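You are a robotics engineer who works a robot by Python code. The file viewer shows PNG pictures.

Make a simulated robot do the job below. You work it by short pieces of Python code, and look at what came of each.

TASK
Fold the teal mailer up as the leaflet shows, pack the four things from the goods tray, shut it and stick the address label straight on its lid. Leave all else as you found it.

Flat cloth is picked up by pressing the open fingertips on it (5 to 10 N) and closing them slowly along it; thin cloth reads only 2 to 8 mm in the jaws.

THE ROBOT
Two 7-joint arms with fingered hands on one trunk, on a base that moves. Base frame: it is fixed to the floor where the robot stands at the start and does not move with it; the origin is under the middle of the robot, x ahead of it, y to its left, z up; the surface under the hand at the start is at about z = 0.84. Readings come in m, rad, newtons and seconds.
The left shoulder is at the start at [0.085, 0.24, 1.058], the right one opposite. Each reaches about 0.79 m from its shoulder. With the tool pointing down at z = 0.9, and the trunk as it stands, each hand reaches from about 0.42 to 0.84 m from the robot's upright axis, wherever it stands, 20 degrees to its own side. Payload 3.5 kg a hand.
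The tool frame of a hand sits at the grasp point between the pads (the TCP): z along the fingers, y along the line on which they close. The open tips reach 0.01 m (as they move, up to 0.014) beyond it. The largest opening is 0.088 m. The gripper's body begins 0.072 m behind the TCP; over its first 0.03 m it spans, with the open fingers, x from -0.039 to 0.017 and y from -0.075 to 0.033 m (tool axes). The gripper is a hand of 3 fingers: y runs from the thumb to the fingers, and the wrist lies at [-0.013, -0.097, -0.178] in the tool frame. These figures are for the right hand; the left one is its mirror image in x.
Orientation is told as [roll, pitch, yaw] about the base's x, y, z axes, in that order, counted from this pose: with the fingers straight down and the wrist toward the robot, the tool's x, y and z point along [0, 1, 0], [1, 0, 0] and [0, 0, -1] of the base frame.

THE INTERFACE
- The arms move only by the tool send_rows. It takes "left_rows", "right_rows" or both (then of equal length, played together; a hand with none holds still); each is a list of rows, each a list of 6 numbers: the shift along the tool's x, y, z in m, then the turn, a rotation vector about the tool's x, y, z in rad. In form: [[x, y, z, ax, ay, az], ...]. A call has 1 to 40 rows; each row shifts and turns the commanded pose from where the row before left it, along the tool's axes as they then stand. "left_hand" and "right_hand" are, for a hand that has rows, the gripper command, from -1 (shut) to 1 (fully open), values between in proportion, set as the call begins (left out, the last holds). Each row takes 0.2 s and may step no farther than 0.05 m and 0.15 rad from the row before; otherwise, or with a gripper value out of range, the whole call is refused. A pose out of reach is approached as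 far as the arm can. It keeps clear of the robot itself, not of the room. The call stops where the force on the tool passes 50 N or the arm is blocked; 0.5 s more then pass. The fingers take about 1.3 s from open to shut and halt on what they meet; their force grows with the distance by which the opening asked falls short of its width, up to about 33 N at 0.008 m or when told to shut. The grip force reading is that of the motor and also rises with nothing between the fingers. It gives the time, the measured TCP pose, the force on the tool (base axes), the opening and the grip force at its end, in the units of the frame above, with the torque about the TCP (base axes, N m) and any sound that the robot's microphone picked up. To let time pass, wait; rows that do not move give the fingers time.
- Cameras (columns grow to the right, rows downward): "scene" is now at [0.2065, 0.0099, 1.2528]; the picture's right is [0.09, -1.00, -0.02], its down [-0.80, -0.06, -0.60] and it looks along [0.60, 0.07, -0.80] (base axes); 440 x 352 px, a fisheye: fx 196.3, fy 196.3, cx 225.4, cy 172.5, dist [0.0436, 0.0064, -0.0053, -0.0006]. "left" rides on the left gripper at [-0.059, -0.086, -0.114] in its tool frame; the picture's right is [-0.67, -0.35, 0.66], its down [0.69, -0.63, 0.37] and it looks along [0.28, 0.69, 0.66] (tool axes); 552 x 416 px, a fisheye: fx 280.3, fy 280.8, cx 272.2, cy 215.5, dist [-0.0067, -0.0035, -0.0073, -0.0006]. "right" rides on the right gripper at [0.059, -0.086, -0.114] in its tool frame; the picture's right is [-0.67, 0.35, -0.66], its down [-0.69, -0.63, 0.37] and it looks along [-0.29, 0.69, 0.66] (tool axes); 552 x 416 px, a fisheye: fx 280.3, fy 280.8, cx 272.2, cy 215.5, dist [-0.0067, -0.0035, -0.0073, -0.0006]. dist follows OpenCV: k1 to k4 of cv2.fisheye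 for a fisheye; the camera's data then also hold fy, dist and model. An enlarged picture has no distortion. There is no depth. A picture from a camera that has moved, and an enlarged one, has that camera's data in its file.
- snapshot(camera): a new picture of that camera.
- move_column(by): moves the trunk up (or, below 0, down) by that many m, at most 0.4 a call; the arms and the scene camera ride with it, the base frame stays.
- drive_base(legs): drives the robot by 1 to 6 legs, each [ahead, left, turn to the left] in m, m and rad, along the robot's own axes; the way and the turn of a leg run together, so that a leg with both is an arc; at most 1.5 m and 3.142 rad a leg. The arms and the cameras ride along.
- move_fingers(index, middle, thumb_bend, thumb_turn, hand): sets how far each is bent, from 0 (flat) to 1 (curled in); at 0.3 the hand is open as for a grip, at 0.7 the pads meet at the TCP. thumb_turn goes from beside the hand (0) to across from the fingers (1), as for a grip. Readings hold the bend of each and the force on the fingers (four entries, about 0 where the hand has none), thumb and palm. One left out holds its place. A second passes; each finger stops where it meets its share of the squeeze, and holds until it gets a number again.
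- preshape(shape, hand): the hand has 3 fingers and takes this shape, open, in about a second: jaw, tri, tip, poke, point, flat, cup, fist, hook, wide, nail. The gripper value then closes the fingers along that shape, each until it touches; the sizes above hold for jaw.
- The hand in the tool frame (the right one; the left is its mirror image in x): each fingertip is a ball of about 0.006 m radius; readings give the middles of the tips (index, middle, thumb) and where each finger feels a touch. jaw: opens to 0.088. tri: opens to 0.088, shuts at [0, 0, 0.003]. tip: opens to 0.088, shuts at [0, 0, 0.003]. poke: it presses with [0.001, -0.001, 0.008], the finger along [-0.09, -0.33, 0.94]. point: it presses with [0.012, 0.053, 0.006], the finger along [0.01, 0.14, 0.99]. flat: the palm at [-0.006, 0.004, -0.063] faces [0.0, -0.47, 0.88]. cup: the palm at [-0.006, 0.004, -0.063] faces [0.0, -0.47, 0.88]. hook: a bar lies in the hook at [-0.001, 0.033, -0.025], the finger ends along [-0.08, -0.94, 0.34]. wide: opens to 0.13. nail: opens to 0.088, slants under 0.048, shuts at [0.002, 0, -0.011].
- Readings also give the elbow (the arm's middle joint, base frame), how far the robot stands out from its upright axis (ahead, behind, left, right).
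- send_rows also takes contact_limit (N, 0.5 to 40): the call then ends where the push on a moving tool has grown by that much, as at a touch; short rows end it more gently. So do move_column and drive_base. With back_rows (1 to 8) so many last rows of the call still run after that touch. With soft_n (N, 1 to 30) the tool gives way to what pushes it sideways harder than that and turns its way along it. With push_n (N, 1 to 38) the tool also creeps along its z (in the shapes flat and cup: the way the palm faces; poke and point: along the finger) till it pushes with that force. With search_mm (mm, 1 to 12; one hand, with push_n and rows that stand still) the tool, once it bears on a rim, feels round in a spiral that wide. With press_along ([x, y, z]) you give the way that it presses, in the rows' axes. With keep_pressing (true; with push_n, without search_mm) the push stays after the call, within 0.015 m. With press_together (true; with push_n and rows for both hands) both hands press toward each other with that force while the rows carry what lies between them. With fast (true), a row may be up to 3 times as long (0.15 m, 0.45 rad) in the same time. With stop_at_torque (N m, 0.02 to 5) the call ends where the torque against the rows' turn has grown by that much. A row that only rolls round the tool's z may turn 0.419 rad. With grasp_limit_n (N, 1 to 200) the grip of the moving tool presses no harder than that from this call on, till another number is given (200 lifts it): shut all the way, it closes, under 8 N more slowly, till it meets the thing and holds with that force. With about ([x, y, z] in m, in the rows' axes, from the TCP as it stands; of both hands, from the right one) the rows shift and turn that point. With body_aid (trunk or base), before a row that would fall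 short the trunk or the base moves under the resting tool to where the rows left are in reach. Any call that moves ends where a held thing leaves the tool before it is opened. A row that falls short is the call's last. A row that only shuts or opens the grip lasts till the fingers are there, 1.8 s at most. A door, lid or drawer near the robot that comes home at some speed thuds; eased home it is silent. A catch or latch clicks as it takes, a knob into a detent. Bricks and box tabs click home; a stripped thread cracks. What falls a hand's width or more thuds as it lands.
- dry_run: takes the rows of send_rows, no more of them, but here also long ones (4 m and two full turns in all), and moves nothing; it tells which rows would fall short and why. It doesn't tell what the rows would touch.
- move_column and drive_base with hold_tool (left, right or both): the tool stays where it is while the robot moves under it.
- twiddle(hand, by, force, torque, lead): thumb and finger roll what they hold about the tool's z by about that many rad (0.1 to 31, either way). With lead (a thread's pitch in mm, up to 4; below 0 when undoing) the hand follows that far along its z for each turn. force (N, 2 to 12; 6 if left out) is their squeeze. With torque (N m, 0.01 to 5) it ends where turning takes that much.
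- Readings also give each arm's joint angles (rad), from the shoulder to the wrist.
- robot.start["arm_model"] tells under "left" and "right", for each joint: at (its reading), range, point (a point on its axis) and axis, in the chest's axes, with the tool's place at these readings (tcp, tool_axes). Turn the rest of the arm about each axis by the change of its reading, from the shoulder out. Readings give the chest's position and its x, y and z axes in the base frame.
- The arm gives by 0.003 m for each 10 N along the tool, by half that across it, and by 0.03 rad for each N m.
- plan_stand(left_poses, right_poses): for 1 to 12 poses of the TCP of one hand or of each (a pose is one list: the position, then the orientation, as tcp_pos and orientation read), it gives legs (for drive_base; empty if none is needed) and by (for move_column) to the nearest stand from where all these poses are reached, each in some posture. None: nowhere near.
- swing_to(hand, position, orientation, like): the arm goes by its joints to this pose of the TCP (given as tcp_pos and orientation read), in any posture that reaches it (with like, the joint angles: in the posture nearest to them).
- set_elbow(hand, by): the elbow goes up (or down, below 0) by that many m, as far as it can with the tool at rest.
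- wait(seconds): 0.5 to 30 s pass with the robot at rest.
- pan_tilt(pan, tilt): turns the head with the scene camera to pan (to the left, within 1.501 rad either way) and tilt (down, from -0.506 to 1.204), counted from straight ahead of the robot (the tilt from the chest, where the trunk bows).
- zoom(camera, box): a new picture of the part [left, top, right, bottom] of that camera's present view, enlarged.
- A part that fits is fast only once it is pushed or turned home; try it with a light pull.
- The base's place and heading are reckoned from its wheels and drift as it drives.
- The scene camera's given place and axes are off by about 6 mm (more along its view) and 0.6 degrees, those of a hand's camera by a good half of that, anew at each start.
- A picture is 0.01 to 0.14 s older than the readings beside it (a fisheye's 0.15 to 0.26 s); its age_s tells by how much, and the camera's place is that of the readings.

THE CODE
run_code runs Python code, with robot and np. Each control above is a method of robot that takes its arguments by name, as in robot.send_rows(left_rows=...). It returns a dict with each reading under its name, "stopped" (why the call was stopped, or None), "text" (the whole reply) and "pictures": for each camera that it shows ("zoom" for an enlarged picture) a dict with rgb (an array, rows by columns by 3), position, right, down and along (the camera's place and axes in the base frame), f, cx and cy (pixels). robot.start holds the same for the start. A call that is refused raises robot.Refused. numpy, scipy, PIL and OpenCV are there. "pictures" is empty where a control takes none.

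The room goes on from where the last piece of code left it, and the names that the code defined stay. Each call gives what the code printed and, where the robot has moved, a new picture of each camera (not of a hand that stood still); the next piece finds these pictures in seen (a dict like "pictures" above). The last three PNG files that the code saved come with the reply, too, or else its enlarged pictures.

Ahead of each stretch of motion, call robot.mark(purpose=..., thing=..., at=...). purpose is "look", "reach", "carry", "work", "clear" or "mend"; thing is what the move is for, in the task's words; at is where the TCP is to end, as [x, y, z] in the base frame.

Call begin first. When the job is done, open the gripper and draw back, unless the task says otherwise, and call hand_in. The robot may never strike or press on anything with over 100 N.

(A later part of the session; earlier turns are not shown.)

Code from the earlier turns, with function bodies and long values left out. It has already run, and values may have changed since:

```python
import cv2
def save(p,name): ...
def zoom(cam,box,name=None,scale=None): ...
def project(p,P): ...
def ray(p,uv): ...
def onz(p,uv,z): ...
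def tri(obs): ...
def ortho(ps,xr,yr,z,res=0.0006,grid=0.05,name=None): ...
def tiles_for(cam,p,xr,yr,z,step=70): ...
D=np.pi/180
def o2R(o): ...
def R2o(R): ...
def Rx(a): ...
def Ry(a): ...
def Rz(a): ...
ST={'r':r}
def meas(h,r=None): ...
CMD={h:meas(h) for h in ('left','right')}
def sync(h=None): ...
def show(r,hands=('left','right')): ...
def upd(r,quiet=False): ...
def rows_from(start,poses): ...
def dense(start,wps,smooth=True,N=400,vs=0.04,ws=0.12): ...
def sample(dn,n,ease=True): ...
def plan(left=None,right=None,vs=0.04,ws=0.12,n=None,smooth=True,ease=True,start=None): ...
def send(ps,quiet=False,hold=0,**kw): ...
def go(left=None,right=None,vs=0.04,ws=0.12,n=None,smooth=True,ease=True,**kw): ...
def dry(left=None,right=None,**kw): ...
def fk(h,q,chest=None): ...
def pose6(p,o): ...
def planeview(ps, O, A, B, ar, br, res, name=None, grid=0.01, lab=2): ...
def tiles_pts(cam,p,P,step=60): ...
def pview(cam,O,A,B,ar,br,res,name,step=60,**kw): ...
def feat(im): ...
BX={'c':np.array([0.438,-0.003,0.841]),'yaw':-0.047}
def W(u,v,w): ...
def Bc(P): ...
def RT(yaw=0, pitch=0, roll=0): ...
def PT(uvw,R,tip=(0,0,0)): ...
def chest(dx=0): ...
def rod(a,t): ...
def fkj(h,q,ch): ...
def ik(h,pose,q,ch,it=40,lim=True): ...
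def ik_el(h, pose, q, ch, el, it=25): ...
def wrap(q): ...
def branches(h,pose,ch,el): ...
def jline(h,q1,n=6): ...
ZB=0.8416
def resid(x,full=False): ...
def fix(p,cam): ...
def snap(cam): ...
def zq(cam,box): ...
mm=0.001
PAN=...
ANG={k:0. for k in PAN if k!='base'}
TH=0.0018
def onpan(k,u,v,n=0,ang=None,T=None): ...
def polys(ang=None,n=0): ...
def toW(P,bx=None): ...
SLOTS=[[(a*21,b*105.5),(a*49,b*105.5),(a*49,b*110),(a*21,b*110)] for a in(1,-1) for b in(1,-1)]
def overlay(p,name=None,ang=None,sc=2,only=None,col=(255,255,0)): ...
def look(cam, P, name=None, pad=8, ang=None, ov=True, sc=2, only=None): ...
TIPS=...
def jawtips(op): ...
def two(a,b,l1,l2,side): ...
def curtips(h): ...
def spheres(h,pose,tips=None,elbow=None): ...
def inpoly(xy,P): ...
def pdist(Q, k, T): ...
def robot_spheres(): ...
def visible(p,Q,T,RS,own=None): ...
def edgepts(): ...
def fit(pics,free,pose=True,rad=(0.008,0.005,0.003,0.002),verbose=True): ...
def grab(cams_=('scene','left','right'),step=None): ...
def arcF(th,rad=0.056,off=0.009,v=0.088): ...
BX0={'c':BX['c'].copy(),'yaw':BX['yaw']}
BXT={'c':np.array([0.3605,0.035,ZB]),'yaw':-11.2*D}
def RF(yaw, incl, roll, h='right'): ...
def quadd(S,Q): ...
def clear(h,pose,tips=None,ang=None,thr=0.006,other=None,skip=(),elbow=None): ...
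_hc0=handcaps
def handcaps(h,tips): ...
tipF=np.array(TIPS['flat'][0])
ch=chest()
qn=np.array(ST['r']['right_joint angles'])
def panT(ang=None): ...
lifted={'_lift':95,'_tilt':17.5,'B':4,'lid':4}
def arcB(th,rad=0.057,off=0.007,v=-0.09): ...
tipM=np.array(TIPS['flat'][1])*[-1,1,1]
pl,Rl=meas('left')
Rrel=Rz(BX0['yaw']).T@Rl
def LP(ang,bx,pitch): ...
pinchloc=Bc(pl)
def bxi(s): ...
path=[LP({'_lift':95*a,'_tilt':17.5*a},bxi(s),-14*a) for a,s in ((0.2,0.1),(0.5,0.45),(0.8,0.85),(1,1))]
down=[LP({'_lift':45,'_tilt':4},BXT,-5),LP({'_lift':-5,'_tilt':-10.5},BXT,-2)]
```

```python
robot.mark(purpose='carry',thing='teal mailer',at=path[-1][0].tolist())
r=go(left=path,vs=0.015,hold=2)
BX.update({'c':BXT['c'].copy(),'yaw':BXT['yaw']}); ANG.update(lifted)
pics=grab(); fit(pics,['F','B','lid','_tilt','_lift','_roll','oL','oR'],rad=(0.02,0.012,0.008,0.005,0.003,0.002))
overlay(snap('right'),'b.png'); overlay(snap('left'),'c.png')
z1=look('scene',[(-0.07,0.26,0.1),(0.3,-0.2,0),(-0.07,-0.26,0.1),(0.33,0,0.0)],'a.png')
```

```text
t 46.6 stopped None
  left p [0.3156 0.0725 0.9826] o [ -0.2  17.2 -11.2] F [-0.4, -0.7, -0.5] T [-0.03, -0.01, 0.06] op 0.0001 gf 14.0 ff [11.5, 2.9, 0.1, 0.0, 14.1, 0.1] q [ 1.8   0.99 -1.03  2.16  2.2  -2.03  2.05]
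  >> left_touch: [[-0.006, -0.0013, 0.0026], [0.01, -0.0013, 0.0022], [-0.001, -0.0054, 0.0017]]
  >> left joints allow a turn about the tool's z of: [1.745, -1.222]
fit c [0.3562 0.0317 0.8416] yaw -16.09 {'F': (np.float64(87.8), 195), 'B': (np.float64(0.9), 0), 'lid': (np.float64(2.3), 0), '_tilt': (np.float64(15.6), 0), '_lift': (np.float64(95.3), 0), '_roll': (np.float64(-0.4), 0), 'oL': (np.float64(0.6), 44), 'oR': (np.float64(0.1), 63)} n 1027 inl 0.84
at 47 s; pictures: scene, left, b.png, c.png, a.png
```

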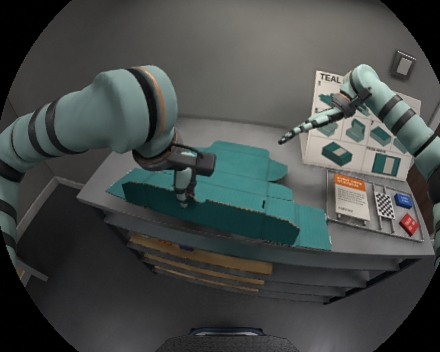

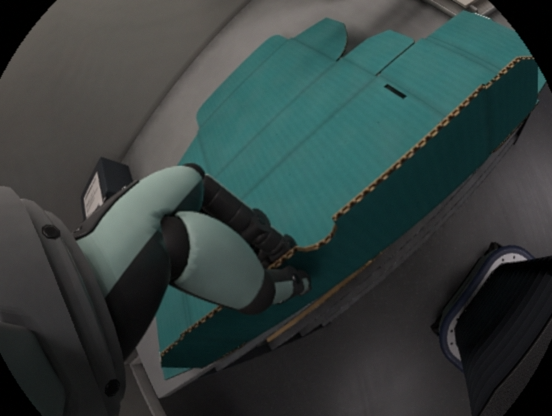

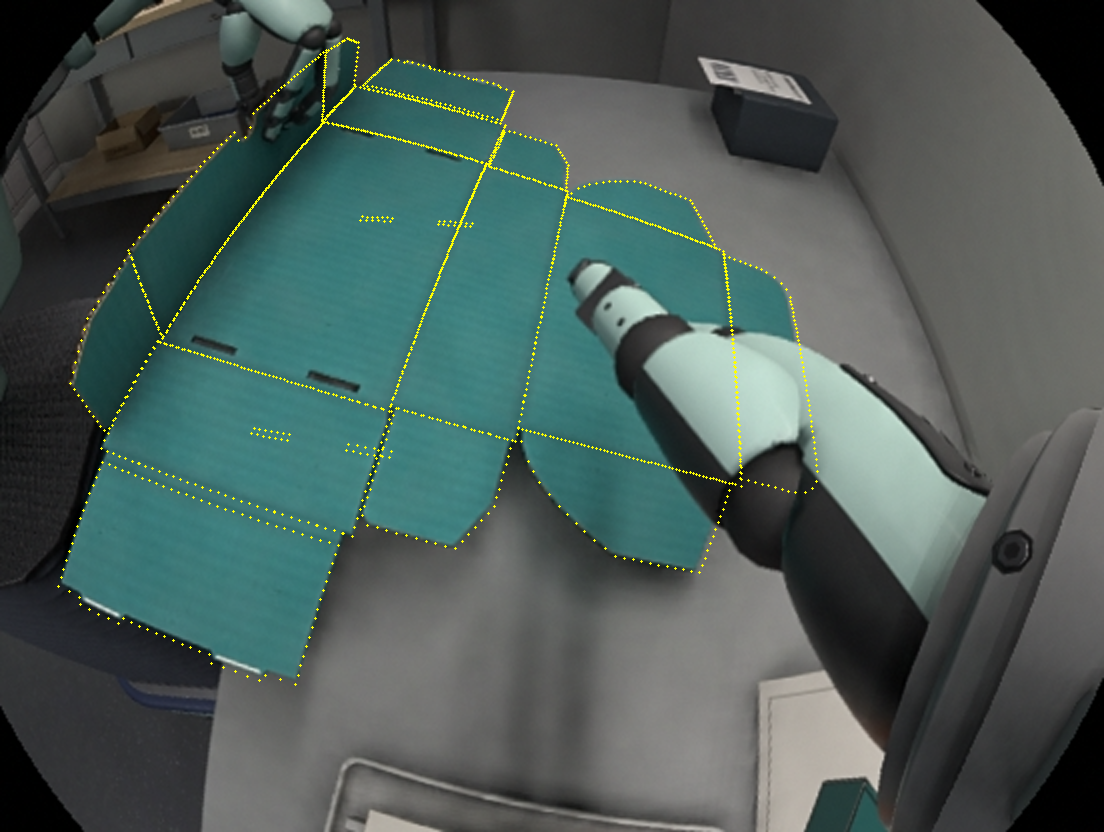

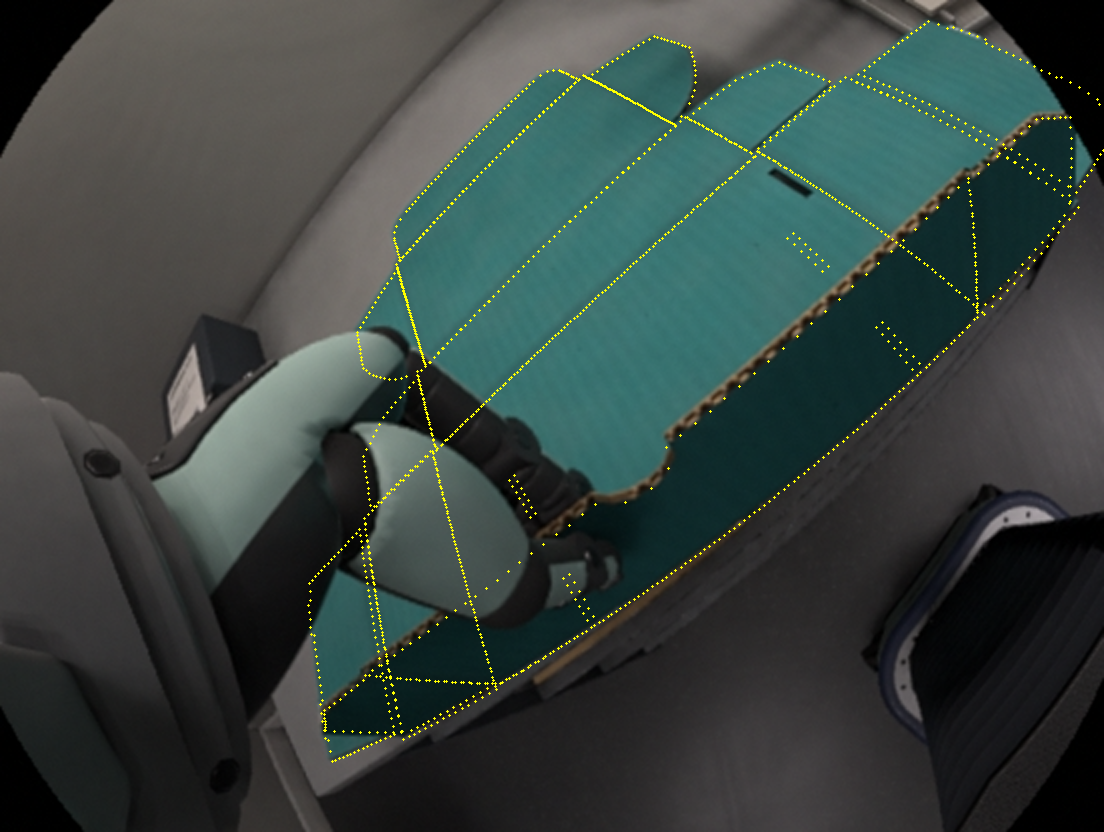

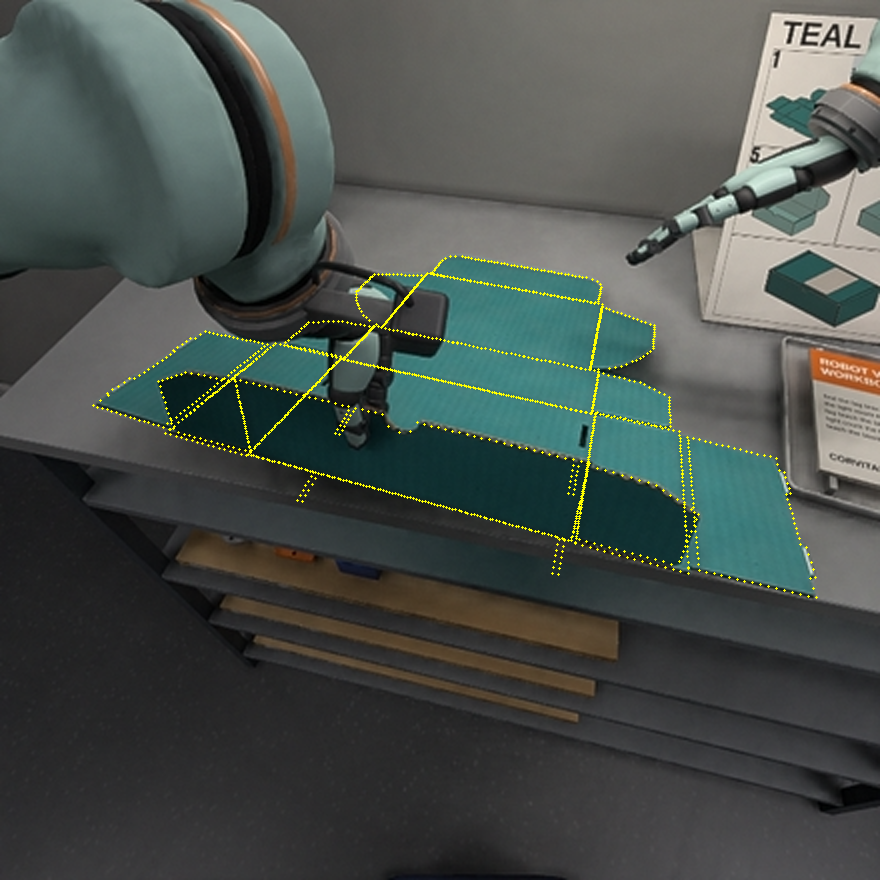

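```python
def overlay(p,name=None,ang=None,sc=2,only=None,col=(255,255,0)):
    im=cv2.resize(p['rgb'],None,fx=sc,fy=sc,interpolation=cv2.INTER_CUBIC); T=panT(ang); RS=robot_spheres()
    Ps=[(k,v) for k,v in polys(ang).items() if only is None or k in only]+[('base',np.array([onpan('base',a,b,T=T) for a,b in s])) for s in SLOTS]
    for k,P in Ps:
        Q=np.concatenate([np.linspace(P[i],P[(i+1)%len(P)],max(2,int(np.linalg.norm(P[i]-P[(i+1)%len(P)])/0.004))) for i in range(len(P))])
        Q=Q[visible(p,Q,T,RS,np.array([k]*len(Q)))]
        for a in (project(p,toW(Q))+0.5)*sc-0.5:
            if np.isfinite(a).all() and abs(a).max()<5000: cv2.circle(im,(int(round(a[0])),int(round(a[1]))),1,col,-1)
    if name: save(im,name)
    return im
BXn={'c':BX['c'].copy(),'yaw':BX['yaw']}
sync()
BX.update({'c':np.array([0.3575,0.037,ZB]),'yaw':-11.5*D})
RU=RF(82,17,60)
app=[PT((0.128,-0.195,0.075),RF(82,22,55),tipF),PT((0.122,-0.19,0.027),RU,tipF)]
ins=[PT((0.119,-0.093,0.0245),RU,tipF)]
pl,Rl=meas('left'); lrot=[(pl+[0,0.002,0],Rz(9*D)@Rl)]
ps=plan(left=lrot,right=app,vs=0.03)
for bx in (dict(BX),BXn):
    BX.update(bx)
    for g in ps['right']: print(clear('right',g),end=' | ')
    print()
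t=dry(left=lrot,right=app,vs=0.03); t=dry(right=app+ins,vs=0.03)
```

```text
|  |  |  |  |  |  | 
 |  |  |  |  |  |  | 
dry: every row is in reach
left fingertips at the last pose, as now bent (base frame): [[0.315, 0.07, 0.979], [0.318, 0.086, 0.979], [0.306, 0.076, 0.983]]
right fingertips at the last pose, as now bent (base frame): [[0.442, -0.172, 0.869], [0.456, -0.17, 0.853], [0.425, -0.197, 0.904]]
dry: every row is in reach
right fingertips at the last pose, as now bent (base frame): [[0.458, -0.076, 0.866], [0.472, -0.075, 0.85], [0.441, -0.101, 0.901]]
at 47 s; pictures: scene
```

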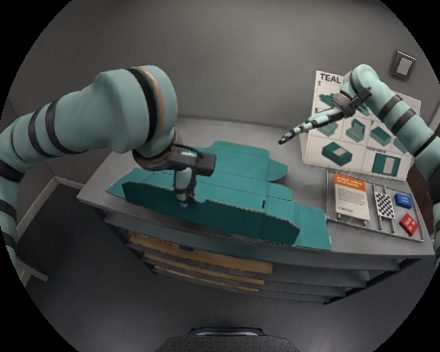

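```python
robot.mark(purpose='reach',thing='teal mailer (back wall)',at=ins[0][0].tolist())
r=upd(robot.move_fingers(hand='right',thumb_bend=0.05,thumb_turn=0.55),True)
print(r['right_fingertips'],r['right_bend'])
def handcaps(h,tips):
    C=_hc0(h,tips); t=np.array(tips,float)
    if t[2][0]>0.02:   # thumb aside
        S=np.array([-1,1,1]) if h=='left' else np.ones(3); b=np.array([0.002,-0.024,-0.079]); d=t[2]-b; mcp=b+d*0.45+np.array([0.004,-0.004,0]); ip=mcp+(t[2]-mcp)*0.65
        C=[c for c in C if not c[0].startswith('thumb')]+[('thumb0',(b*.75+mcp*.25)*S,(b*.3+mcp*.7)*S,0.0145),('thumb1',mcp*S,ip*S,0.008),('thumb2',ip*S,t[2]*S,0.0065)]
    return C
BX.update({'c':np.array([0.3575,0.037,ZB]),'yaw':-11.5*D})
for g in plan(right=app+ins,vs=0.02)['right']: print(clear('right',g,thr=0.008))
for th in (32,50,70,90,110,125,135):
    g=PT(arcB(th),RF(np.interp(th,[30,90,135],[82,88,88]),np.interp(th,[30,90,135],[17,22,30]),np.interp(th,[30,135],[60,45])),tipF)
    print(th,clear('right',g,ang={'B':th,'_lift':0,'_tilt':0,'lid':0}))
print(Bc(ins[0][0]+ins[0][1]@curtips('right')[2]))
BX.update(BXn)
```

```text
[[0.0094, 0.0792, -0.0178], [-0.0094, 0.0895, -0.0157], [0.0543, -0.062, -0.0204]] [0.01, 0.0, 0.06, 0.52]








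middle3/table 7
middle3/table 5
thumb2/iR -2, thumb1/iR -1, middle3/table 5
thumb2/iR -7, thumb1/iR -6, index2/eBR 4, middle3/table 5, index1/eBR 6, index3/eBR 6
thumb2/iR -7, thumb1/iR -6, index1/eBR 1, index2/eBR 2, index2/dR 4, middle3/table 4, index3/dR 5
thumb2/iR -7, thumb1/iR -6, index1/dR -1, index2/dR -1, index1/eBR -0, index2/eBR 1, index2/B 3
thumb2/iR -7, thumb1/iR -6, index1/dR -5, index2/dR -4, index1/eBR -0, index2/B 0, index2/eBR 1
32 index1/dR -8, index2/dR -6, index2/lid -3, index2/B -1, index3/lid -1, index3/B -0, index2/eBR 1
50 index1/dR -4, index2/dR -1, index2/lid 1, index3/B 2, index2/B 2, index3/lid 2, index3/dR 4
70 index3/B 2, index3/lid 4, index1/dR 4, index2/lid 5, index2/B 5, index2/dR 5, palm/dR 5
90 index3/B 2, index3/lid 5
110 index3/B 3, index3/lid 5
125 index3/B 2, index3/lid 6
135 index3/B 2, middle3/B 3, index3/lid 6
[ 0.0282 -0.198   0.0692]
at 49 s; pictures: scene, right
```

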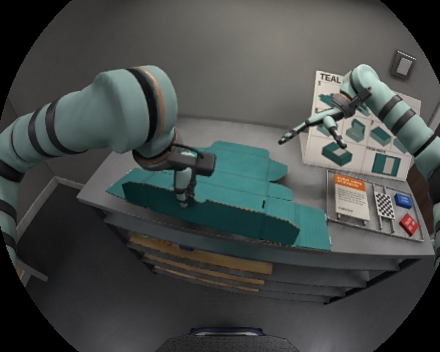

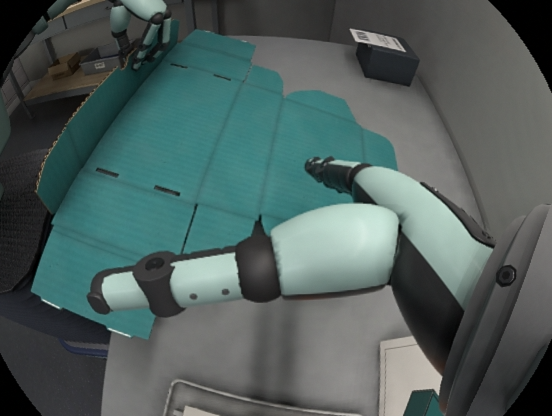

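```python
tipF=curtips('right')[0]; sync()
BX.update({'c':np.array([0.3575,0.037,ZB]),'yaw':-11.5*D})
for yaw,incl,roll in ((82,20,78),(85,18,80),(80,22,75)):
    RU=RF(yaw,incl,roll)
    app=[PT((0.128,-0.195,0.085),RF(yaw,incl+4,roll-8),tipF),PT((0.122,-0.19,0.030),RU,tipF)]
    ins=[PT((0.116,-0.095,0.0285),RU,tipF)]
    print(yaw,incl,roll,Bc(ins[0][0]+ins[0][1]@curtips('right')[2]))
    for g in plan(right=app+ins,vs=0.025)['right'][5:]: print('   ',clear('right',g,thr=0.008))
    t=dry(right=app+ins,vs=0.03)
BX.update(BXn)
```

```text
82 20 78 [ 0.0296 -0.1916  0.1003]
    
    
    middle3/table 7
    middle3/table 5
    middle3/table 4, index2/eBR 6, index3/eBR 6
    index1/eBR -1, index2/eBR -0, middle3/table 4, index3/eBR 4
    index1/eBR -5, index2/eBR -2, middle3/table 4, index2/B 4, index2/dR 4, index3/eBR 4, index3/B 5
    index1/eBR -5, index2/eBR -3, index2/B 0, index1/dR 1, index2/dR 1, palm/eBR 2, index2/lid 3
dry: every row is in reach
right fingertips at the last pose, as now bent (base frame): [[0.452, -0.079, 0.871], [0.459, -0.078, 0.851], [0.348, -0.156, 0.944]]
85 18 80 [ 0.0357 -0.1978  0.0988]
    
    
    middle3/table 7
    middle3/table 4 flange/TRAY 12
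    middle3/table 4, index2/eBR 6, index3/eBR 7 flange/TRAY 11
    index1/eBR 1, index2/eBR 1, middle3/table 4, index3/eBR 5 flange/TRAY 12
    index1/eBR -2, index2/eBR -0, middle3/table 4, index2/dR 4, index2/B 4, index3/eBR 5, index3/B 5
    index1/eBR -3, index2/eBR -1, index1/dR -0, index2/dR 1, index2/B 1, index2/lid 3, middle3/table 4
dry: every row is in reach
right fingertips at the last pose, as now bent (base frame): [[0.451, -0.079, 0.871], [0.458, -0.077, 0.851], [0.353, -0.163, 0.942]]
80 22 75 [ 0.025  -0.1872  0.1004]
    
    
    middle3/table 5
    middle3/table 4, index2/eBR 6, index3/eBR 7
    index1/eBR -2, index2/eBR -2, index3/eBR 4, middle3/table 4
    index1/eBR -6, index2/eBR -4, index2/B 4, index3/eBR 4, middle3/table 4, index3/B 4, index2/dR 4
    index1/eBR -7, index2/eBR -4, index2/B -1, index2/dR 1, index1/dR 1, palm/eBR 2, index2/lid 3
dry: every row is in reach
right fingertips at the last pose, as now bent (base frame): [[0.451, -0.079, 0.871], [0.46, -0.079, 0.851], [0.344, -0.151, 0.944]]
at 49 s; pictures: scene
```

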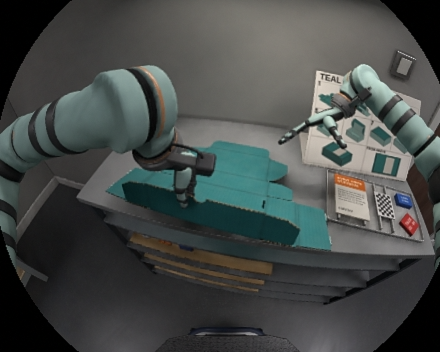

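```python
BX.update({'c':np.array([0.3575,0.037,ZB]),'yaw':-11.5*D})
RU=RF(85,18,78)
app=[PT((0.128,-0.2,0.085),RF(85,22,70),tipF),PT((0.122,-0.195,0.031),RU,tipF)]
pl,Rl=meas('left'); lrot=[(pl+[0.002,0.002,0.012],Rz(9*D)@Rl)]
robot.mark(purpose='reach',thing='teal mailer (back wall)',at=app[-1][0].tolist())
r=go(left=lrot,right=app,vs=0.03)
BX['yaw']=-13.5*D; ANG.update(_lift=107,_tilt=17.5)
pics=grab(); fit(pics,['F','B','lid','_tilt','_lift','_roll'],rad=(0.02,0.012,0.008,0.005,0.003,0.002))
overlay(snap('right'),'b.png')
z1=look('scene',[(-0.07,0.26,0.1),(0.3,-0.2,0),(-0.07,-0.3,0.1),(0.33,0,0.0)],'a.png')
```

```text
t 50.6 stopped None
  left p [0.3159 0.0761 0.9933] o [ 0.1 17.3 -2.4] F [0.5, -0.6, -1.4] T [0.01, -0.02, -0.05] op 0.0001 gf 14.2 ff [8.5, 4.8, 0.0, 0.1, 13.5, 0.0] q [ 1.89  1.   -1.1   2.14  2.26 -2.05  2.2 ]
  right p [ 0.3706 -0.2252  0.8732] o [71.2 10.7 45.8] F [0.1, 0.3, -0.3] T [-0.02, 0.01, 0.04] op 0.1335 gf 0.1 ff [0.0, 0.1, 0.0, 0.1, 0.1, 0.0] q [ 0.78  0.98 -0.35  1.38  2.83 -1.85  0.66]
  >> left_touch: [[-0.0036, -0.0013, 0.0026], [0.0102, 0.0002, 0.0028], [-0.0005, -0.004, 0.0017]]
  >> left joints allow a turn about the tool's z of: [1.92, -1.047]
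  >> right joints allow a turn about the tool's z of: [1.396, -0.175]
  off left [-0.0016  0.0016 -0.0013] 0.009
fit c [0.3565 0.0326 0.8416] yaw -15.80 {'F': (np.float64(87.8), 192), 'B': (np.float64(1.1), 0), 'lid': (np.float64(2.3), 0), '_tilt': (np.float64(17.5), 0), '_lift': (np.float64(107.6), 0), '_roll': (np.float64(-1.7), 0)} n 1073 inl 0.77
at 51 s; pictures: scene, right, left, b.png, a.png
```

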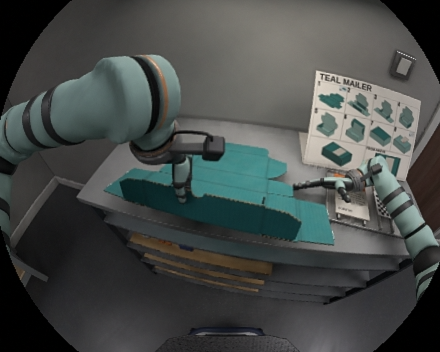

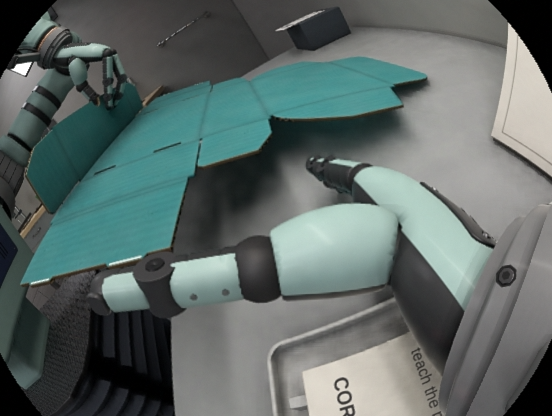

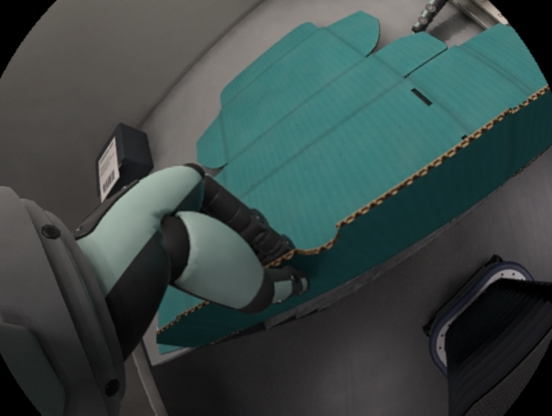

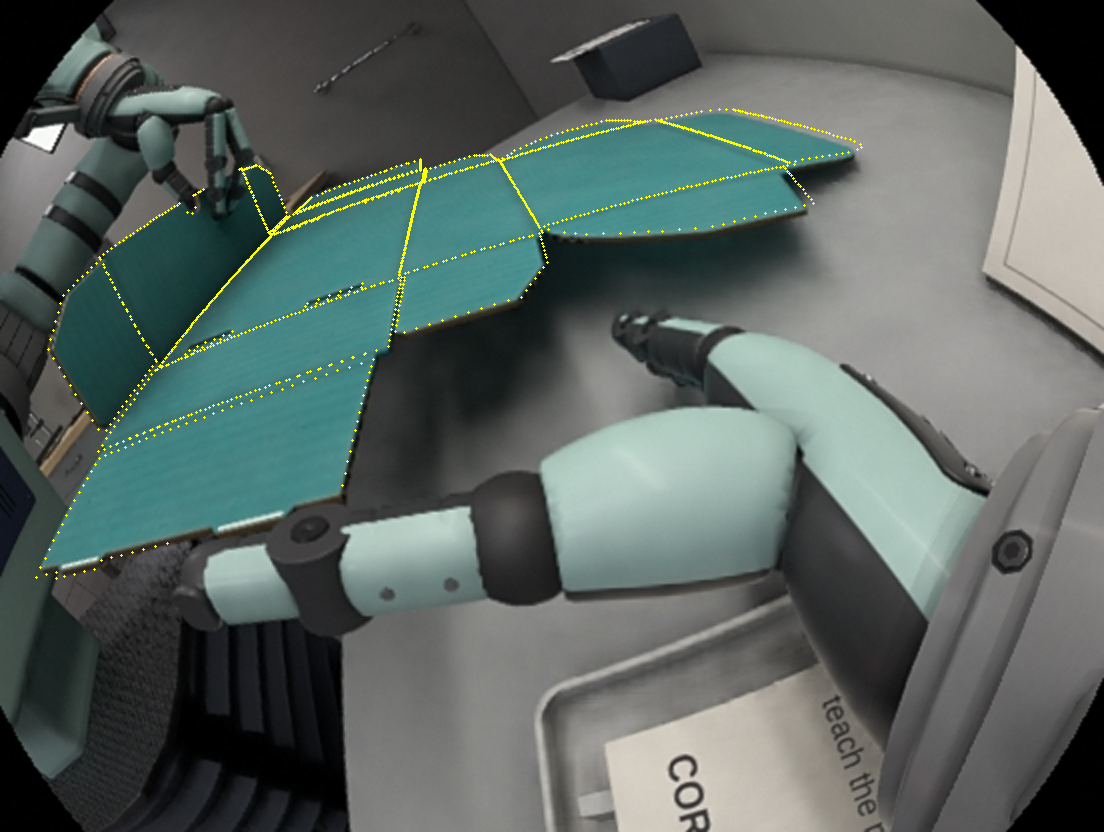

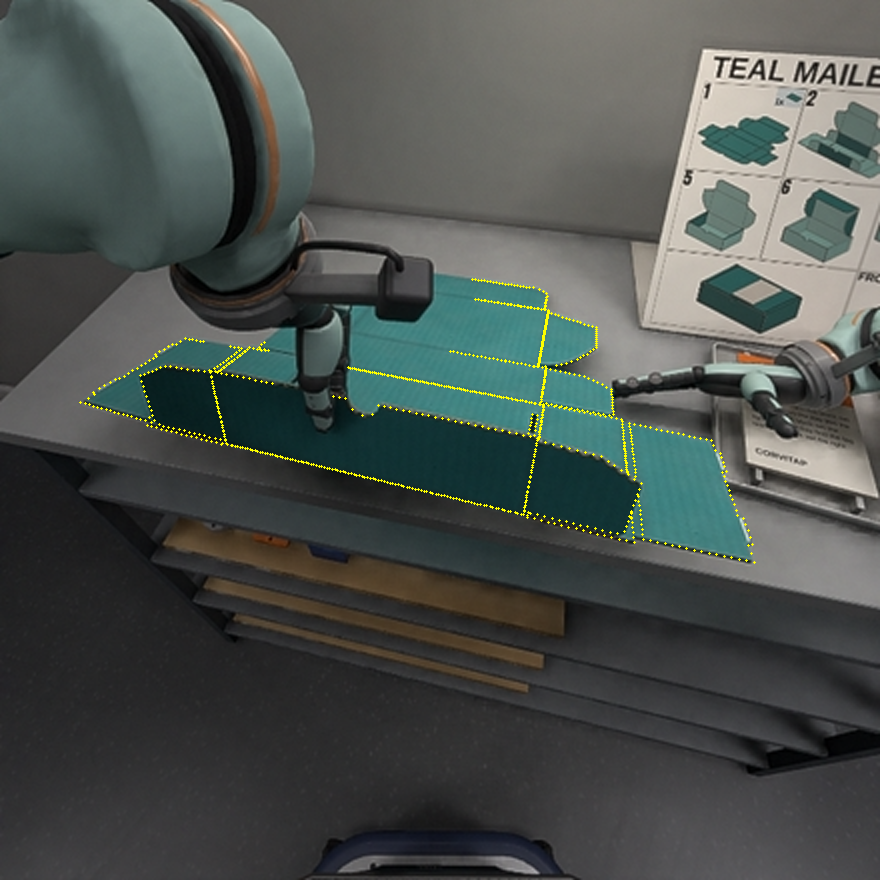

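```python
sync()
RU=RF(87,18,78)
ins=[PT((0.118,-0.15,0.029),RU,tipF),PT((0.117,-0.098,0.0285),RU,tipF)]
for g in plan(right=ins,vs=0.02)['right']: print('   ',clear('right',g,thr=0.008))
t=dry(right=ins,vs=0.025)
pl,Rl=meas('left')
dn=[(W(-0.056,0.030,0.10),RT(0,-9)),(W(-0.068,0.030,0.050),RT(0,-2))]
print(Bc(pl))
t2=dry(left=dn)
if 'short' not in t+t2:
    robot.mark(purpose='reach',thing='teal mailer (back wall)',at=ins[-1][0].tolist())
    r=go(right=ins,vs=0.025)
    robot.mark(purpose='carry',thing='teal mailer',at=dn[-1][0].tolist())
    r=go(left=dn,vs=0.015)
    ANG.update(_lift=3,_tilt=-8,_roll=-4,B=0,lid=0,F=92)
    pics=grab(); fit(pics,['F','B','lid','_tilt','_lift','_roll','eBR','dR'],rad=(0.02,0.012,0.008,0.005,0.003,0.002))
    overlay(snap('right'),'b.png')
    z1=look('scene',[(-0.07,0.26,0.1),(0.3,-0.2,0),(-0.07,-0.3,0.0),(0.33,0,0.05)],'a.png')
```

```text
middle3/table 6
    middle3/table 5
    thumb1/iR 4, middle3/table 4, thumb2/iR 6
    thumb1/iR 3, middle3/table 4, thumb2/iR 6, index1/eBR 8
    middle3/table 4, thumb1/iR 4, index1/eBR 5, thumb2/iR 6, index1/dR 7, index2/dR 8, index2/eBR 8
    index1/dR 4, middle3/table 4, index2/dR 4, thumb1/iR 5, index1/eBR 5, thumb2/iR 7, index2/eBR 8
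dry: every row is in reach
right fingertips at the last pose, as now bent (base frame): [[0.445, -0.094, 0.871], [0.451, -0.093, 0.851], [0.339, -0.175, 0.939]]
[-0.0509  0.0308  0.1517]
dry: every row is in reach
left fingertips at the last pose, as now bent (base frame): [[0.3, 0.074, 0.889], [0.308, 0.087, 0.889], [0.293, 0.082, 0.89]]
t 52.1 stopped None
  right p [ 0.3751 -0.1397  0.87  ] o [70.5 10.2 43.3] F [-1.1, 0.8, 0.4] T [0.02, -0.02, -0.02] op 0.1339 gf 0.0 ff [0.0, 0.1, 0.0, 0.1, 0.0, 0.0] q [ 0.8   0.86 -0.39  1.53  2.57 -1.59  0.7 ]
  >> left_touch: [[-0.0042, -0.0015, 0.0035], [0.0098, 0.0009, 0.0026], [-0.0004, -0.0036, 0.0017]]
  >> right joints allow a turn about the tool's z of: [1.571, -0.698]
t 54.4 stopped None
  left p [0.3011 0.0793 0.8927] o [ -0.1   1.7 -15.7] F [-0.6, -0.3, -0.6] T [0.02, -0.02, 0.0] op 0.0001 gf 14.0 ff [10.5, 3.0, 0.0, 0.0, 14.0, 0.1] q [ 1.47  0.98 -1.07  2.48  1.6  -1.98  2.13]
  >> left_touch: [[-0.0048, -0.0014, 0.0038], [0.0082, -0.0014, 0.0023], [-0.0021, -0.0035, 0.0021]]
  >> right_touch: [[0.0153, 0.0508, -0.0391], -, -]
  >> left joints allow a turn about the tool's z of: [2.443, -0.524]
  off left [ 0.0019 -0.0007  0.0011] 0.006
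fit c [0.3537 0.03   0.8416] yaw -16.44 {'F': (np.float64(98.8), 144), 'B': (np.float64(-0.7), 0), 'lid': (np.float64(1.6), 0), '_tilt': (np.float64(-10.7), 0), '_lift': (np.float64(5.9), 0), '_roll': (np.float64(-3.1), 0), 'eBR': (np.float64(6.2), 54), 'dR': (np.float64(1.2), 60)} n 923 inl 0.82
at 54 s; pictures: scene, right, left, b.png, a.png
```

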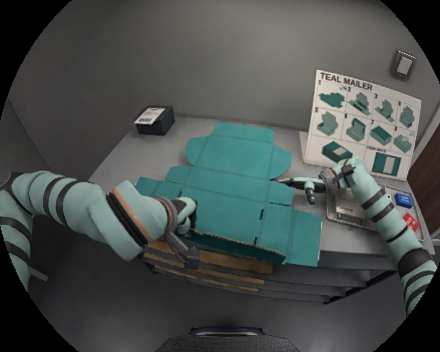

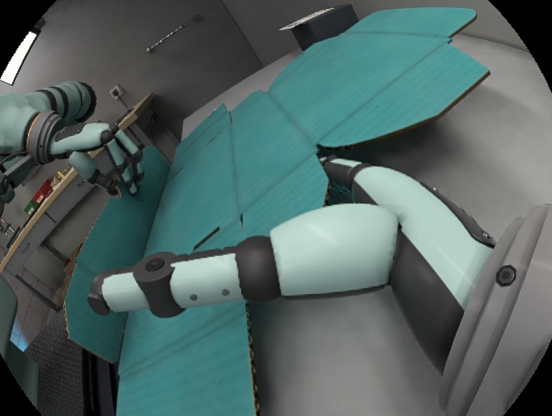

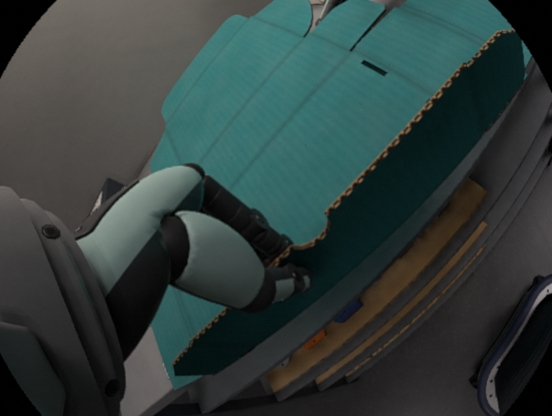

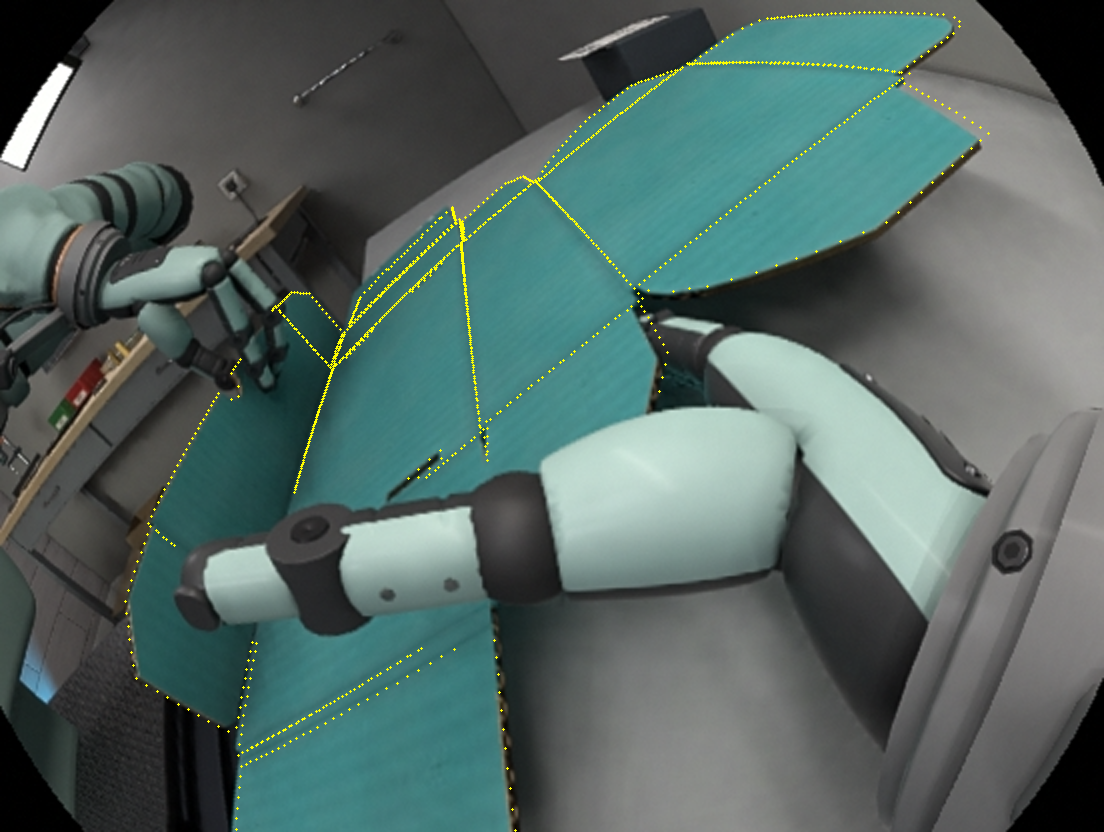

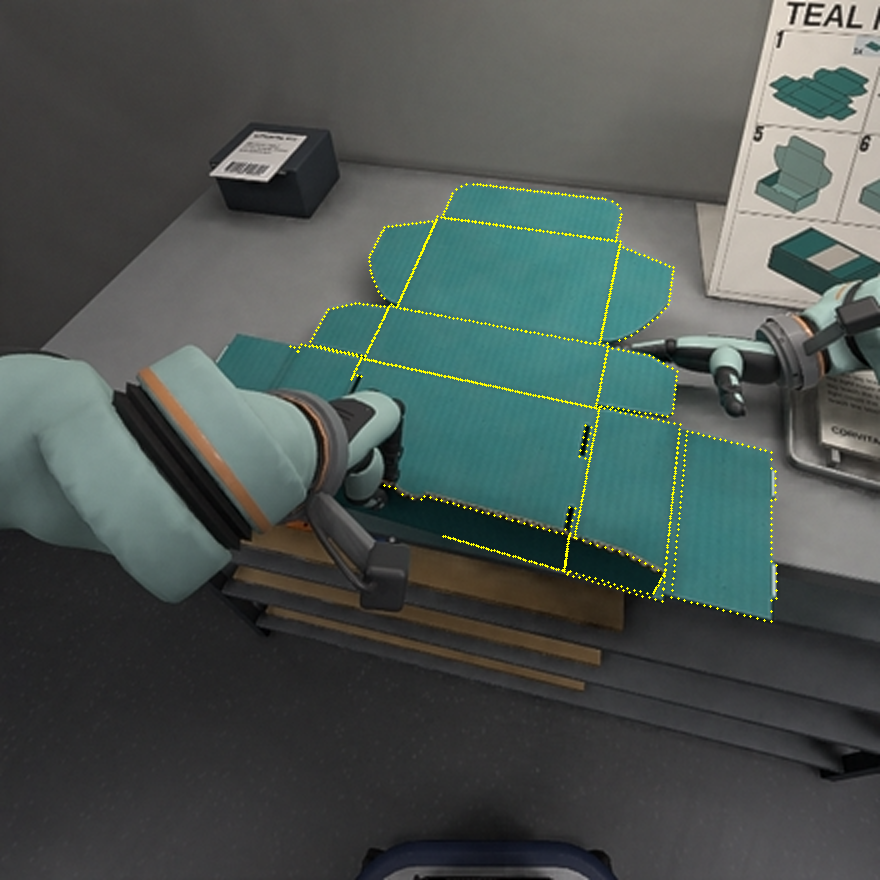

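```python
sync()
tipM=np.array(TIPS['flat'][1])*[-1,1,1]
RH=RF(-82,22,0,'left')
ins2=[PT((0.114,-0.088,0.0285),RF(87,18,78),tipF)]
print('right tip',Bc(meas('right')[0]+meas('right')[1]@tipF),clear('right',ins2[0]))
pl,Rl=meas('left')
hold0=PT((0.016,0.04,0.06),RH,tipM)
path=[(pl+[0,0,0.035],Rl),(W(-0.03,0.075,0.10),RT(-40,3)),hold0]
for g in plan(left=path)['left']: print(clear('left',g,jawtips(0.03)),end=' | ')
print('\nopen',clear('left',hold0,TIPS['jaw']),'flat',clear('left',hold0,TIPS['flat']), Bc(hold0[0]))
t=dry(left=path+[PT((0.016,0.04,0.0),RH,tipM)])
```

```text
right tip [ 0.1216 -0.0938  0.029 ] index1/eBR 0, palm/eBR 1, index1/B 2, index2/eBR 2, index2/B 2, index1/dR 2, index2/dR 3
 |  |  |  |  |  |  |  |  |  |  |  |  |  |  | 
open  flat  [-0.0047  0.1222  0.038 ]
dry: every row is in reach
left fingertips at the last pose, as now bent (base frame): [[0.377, 0.147, 0.816], [0.391, 0.144, 0.818], [0.383, 0.157, 0.816]]
at 54 s; pictures: scene
```

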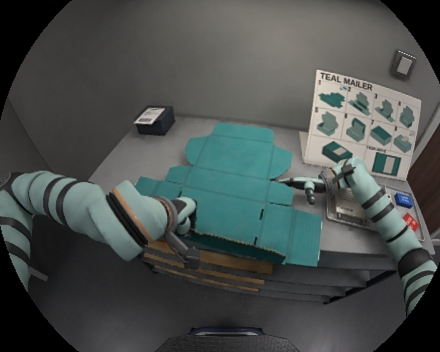

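```python
robot.mark(purpose='carry',thing='teal mailer',at=(pl+[0,0,-0.005]).tolist())
r=go(left=[(pl+[0,0,-0.005],Rl)],right=ins2,n=3)
hold0=PT((0.016,0.04,0.07),RH,tipM)
path=[(pl+[0,0,0.035],Rl),(W(-0.03,0.075,0.10),RT(-40,3)),hold0]
robot.mark(purpose='reach',thing='teal mailer (hold its base)',at=hold0[0].tolist())
ps=plan(left=path); ps['left']=[CMD['left']]*2+ps['left']
r=send(ps,left_hand=-0.2)
r=upd(robot.preshape(shape='flat',hand='left')); sync()
ANG.update(F=92,_lift=2)
pics=grab(); fit(pics,['F','B','lid','_tilt','_lift','_roll','eBR'],rad=(0.02,0.012,0.008,0.005,0.003,0.002))
overlay(snap('right'),'b.png')
z1=look('scene',[(-0.07,0.26,0.1),(0.3,-0.2,0),(-0.07,-0.3,0.0),(0.33,0,0.05)],'a.png')
```

```text
t 55.4 stopped None
  left p [0.3005 0.0784 0.8876] o [ -0.1   1.7 -15.7] F [-0.5, 1.0, 0.5] T [0.02, 0.0, -0.04] op 0.0001 gf 14.2 ff [9.9, 3.4, 0.1, 0.0, 14.1, 0.0] q [ 1.46  0.98 -1.08  2.47  1.58 -1.98  2.12]
  right p [ 0.3692 -0.1306  0.8702] o [71.2 10.2 42.5] F [1.2, -2.0, -0.8] T [-0.01, 0.06, -0.05] op 0.1347 gf 0.8 ff [1.1, 0.0, 0.0, 0.0, 0.0, 0.0] q [ 0.78  0.85 -0.39  1.57  2.54 -1.54  0.72]
  >> left_touch: [[-0.0052, -0.001, 0.0032], [0.0093, -0.0012, 0.0009], [-0.0012, -0.0045, 0.0016]]
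  >> right_touch: [[0.0146, 0.0429, -0.0451], -, -]
  >> left joints allow a turn about the tool's z of: [2.443, -0.524]
  >> right joints allow a turn about the tool's z of: [1.571, -0.698]
t 60.3 stopped None
  left p [0.3807 0.15   0.8892] o [  0.   -6.5 -98.3] F [0.0, 1.0, 1.2] T [0.03, -0.02, 0.0] op 0.036 gf 0.1 ff [0.0, 0.1, 0.0, 0.0, 0.0, 0.1] q [ 1.04  0.97 -0.5   1.77  2.37 -1.72 -0.33]
  >> right_touch: [[0.0154, 0.0635, -0.0326], -, -]
  >> left joints allow a turn about the tool's z of: [0.698, -2.443]
  off left [-0.003   0.0015 -0.0004] 0.008
t 61.3 stopped None
  left p [0.3809 0.1498 0.8897] o [  0.   -6.4 -98.2] F [0.3, -0.1, -0.5] T [0.02, -0.01, -0.02] op 0.0805 gf 0.0 ff [0.0, 0.1, 0.0, 0.1, 0.0, 0.0] q [ 1.04  0.97 -0.5   1.77  2.37 -1.72 -0.33]
  right p [ 0.3694 -0.1305  0.8703] o [71.2 10.1 42.6] F [0.0, 1.0, -0.3] T [0.03, 0.04, 0.01] op 0.1346 gf 0.1 ff [0.5, 0.0, 0.1, 0.1, 0.2, 0.0] q [ 0.78  0.85 -0.39  1.58  2.54 -1.54  0.72]
  >> right_touch: [[0.0151, 0.0632, -0.0338], -, -]
fit c [0.3452 0.039  0.8416] yaw -17.61 {'F': (np.float64(92.2), 173), 'B': (np.float64(-0.1), 0), 'lid': (np.float64(0.5), 0), '_tilt': (np.float64(-9.2), 0), '_lift': (np.float64(6.3), 0), '_roll': (np.float64(-3.4), 0), 'eBR': (np.float64(3.3), 53)} n 949 inl 0.82
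at 61 s; pictures: scene, right, left, b.png, a.png
```

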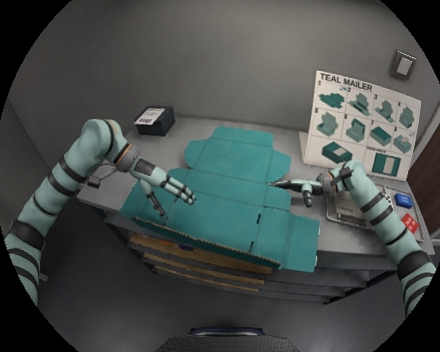

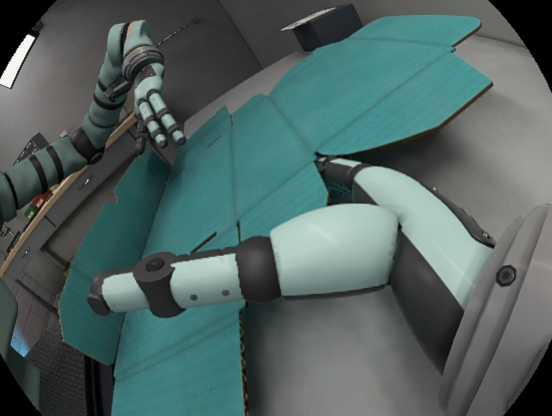

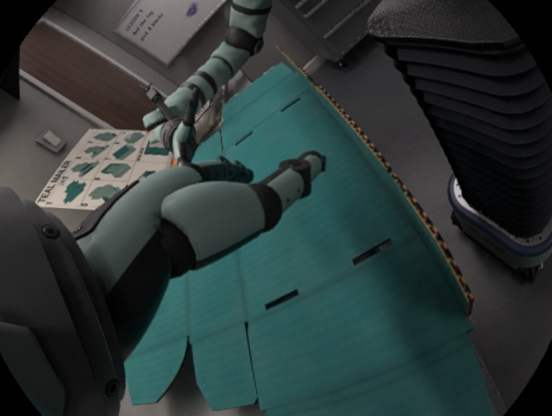

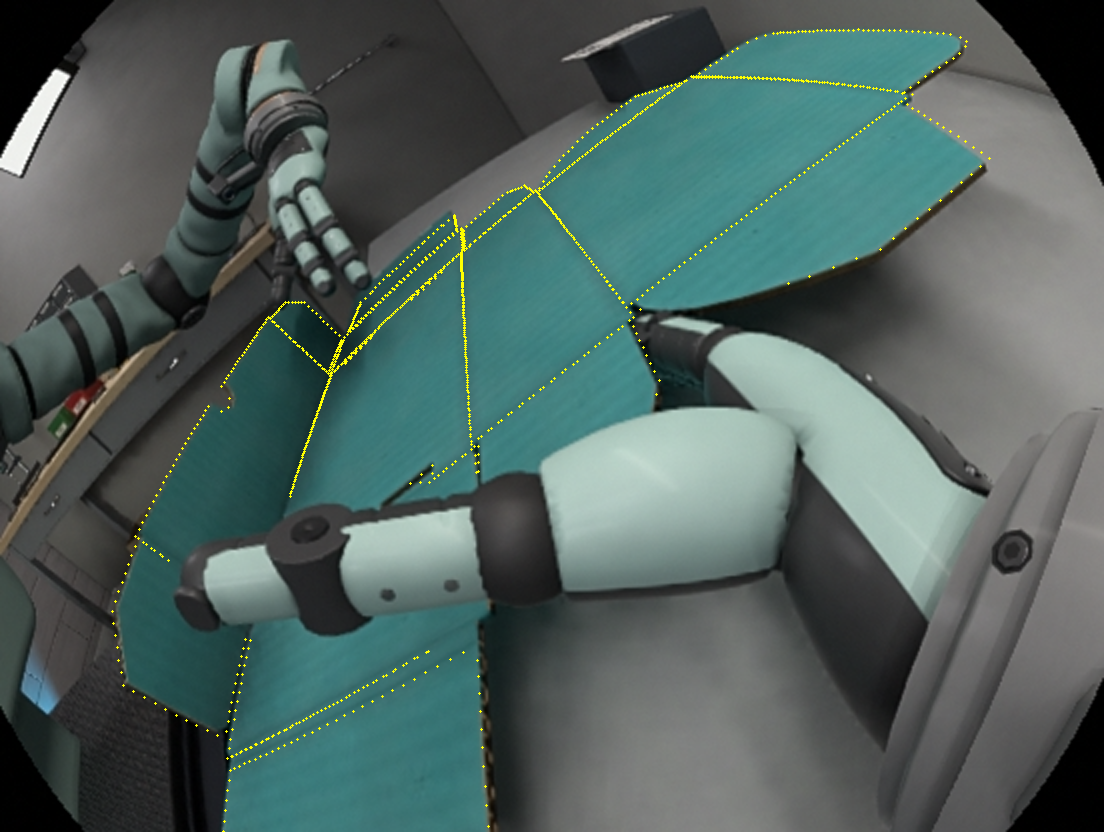

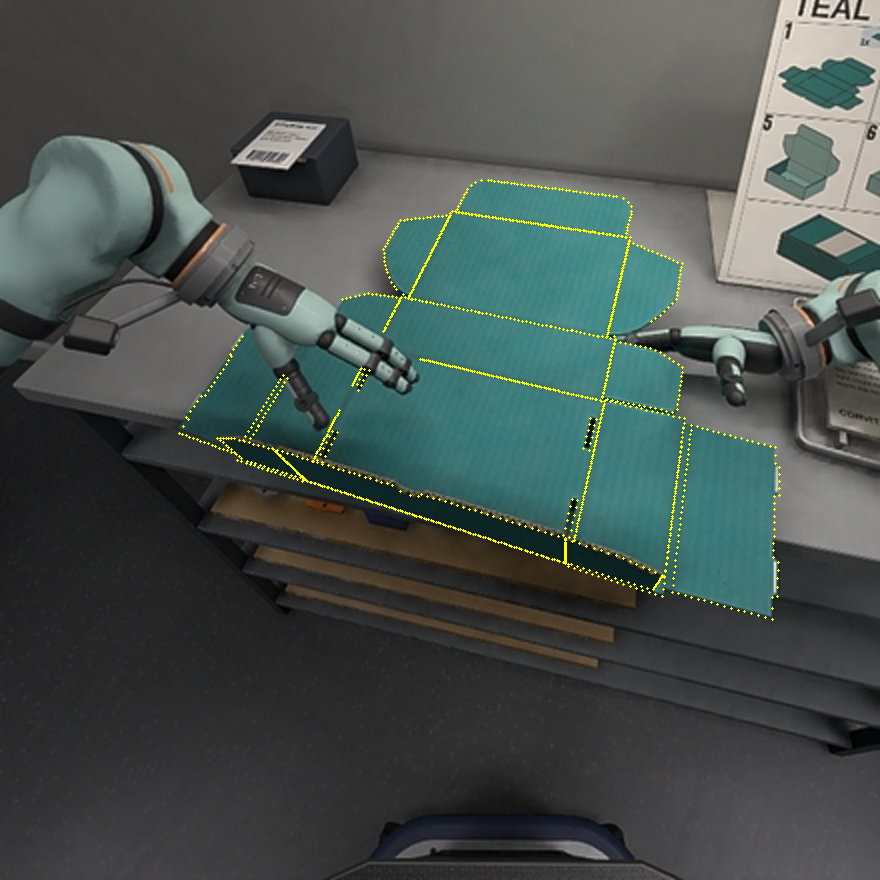

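```python
sync()
tipM=np.array(ST['r']['left_fingertips'][1]); print(tipM)
print('right tip',Bc(meas('right')[0]+meas('right')[1]@tipF),clear('right',meas('right')))
RH=RF(-79,22,0,'left')
wb=onpan('base',22,40)[2]; print('base height there',wb)
robot.mark(purpose='reach',thing='teal mailer (hold its base)',at=PT((0.02,0.04,wb+0.006),RH,tipM)[0].tolist())
r=go(left=[PT((0.02,0.04,wb+0.016),RH,tipM)],vs=0.02,quiet=True)
r=go(left=[PT((0.02,0.04,0.004),RH,tipM)],n=7,ease=False,contact_limit=3)
print(Bc(meas('left')[0]+meas('left')[1]@tipM)); show(r,['right'])
pics=grab(); fit(pics,['B','lid','_tilt','_lift','_roll','eBR'],rad=(0.012,0.008,0.005,0.003,0.002))
print('right tip',Bc(meas('right')[0]+meas('right')[1]@tipF),clear('right',meas('right')))
overlay(snap('right'),'b.png');
```

```text
[ 0.0088  0.0824 -0.0098]
right tip [ 0.1264 -0.0912  0.0292] index1/dR -2, index2/dR 0, index2/lid 3, index3/lid 4, middle3/table 5, index2/B 5, index3/B 5
base height there 0.01733313023844191
t 64.3 stopped stopped in row 7 (left hand): the force on the tool changed by as much as was asked; the commanded pose now lies on the row's line, as far along as the tool got
  left p [0.3786 0.1525 0.834 ] o [ -0.2  -6.2 -96.8] F [0.3, 0.0, 2.4] T [-0.17, -0.01, 0.01] op 0.0001 gf 0.1 ff [0.0, 2.0, 0.0, 0.0, 0.1, 0.0] q [ 0.92  0.93 -0.5   1.77  2.24 -1.65 -0.41]
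  >> left_touch: [-, [0.0102, 0.0908, -0.0144], -]
  >> right_touch: [[0.0132, 0.0612, -0.0344], -, -]
  >> left joints allow a turn about the tool's z of: [1.222, -2.269]
  >> stopped in row 7 (left hand): the force on the tool changed by as much as was asked; the commanded pose now lies on the row's line, as far along as the tool got
[0.0214 0.0406 0.0111]
t 64.3 stopped stopped in row 7 (left hand): the force on the tool changed by as much as was asked; the commanded pose now lies on the row's line, as far along as the tool got
  right p [ 0.3694 -0.1306  0.8702] o [71.2 10.3 42.6] F [-0.3, -0.2, -0.4] T [-0.01, 0.07, -0.01] op 0.1346 gf 0.6 ff [1.4, 0.0, 0.1, 0.0, 0.0, 0.0] q [ 0.78  0.85 -0.39  1.58  2.54 -1.54  0.72]
  >> left_touch: [-, [0.0102, 0.0908, -0.0144], -]
  >> right_touch: [[0.0132, 0.0612, -0.0344], -, -]
  >> left joints allow a turn about the tool's z of: [1.222, -2.269]
  >> stopped in row 7 (left hand): the force on the tool changed by as much as was asked; the commanded pose now lies on the row's line, as far along as the tool got
fit c [0.347  0.0377 0.8416] yaw -17.55 {'B': (np.float64(1.7), 0), 'lid': (np.float64(0.5), 0), '_tilt': (np.float64(-12.9), 0), '_lift': (np.float64(-3.7), 0), '_roll': (np.float64(-0.7), 0), 'eBR': (np.float64(1.9), 54)} n 989 inl 0.81
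right tip [ 0.1242 -0.0908  0.0288] index1/dR -3, index2/dR 1, index2/lid 3, middle3/table 4, index3/lid 5, index2/B 5, index3/B 5
at 64 s; pictures: scene, left, b.png
```

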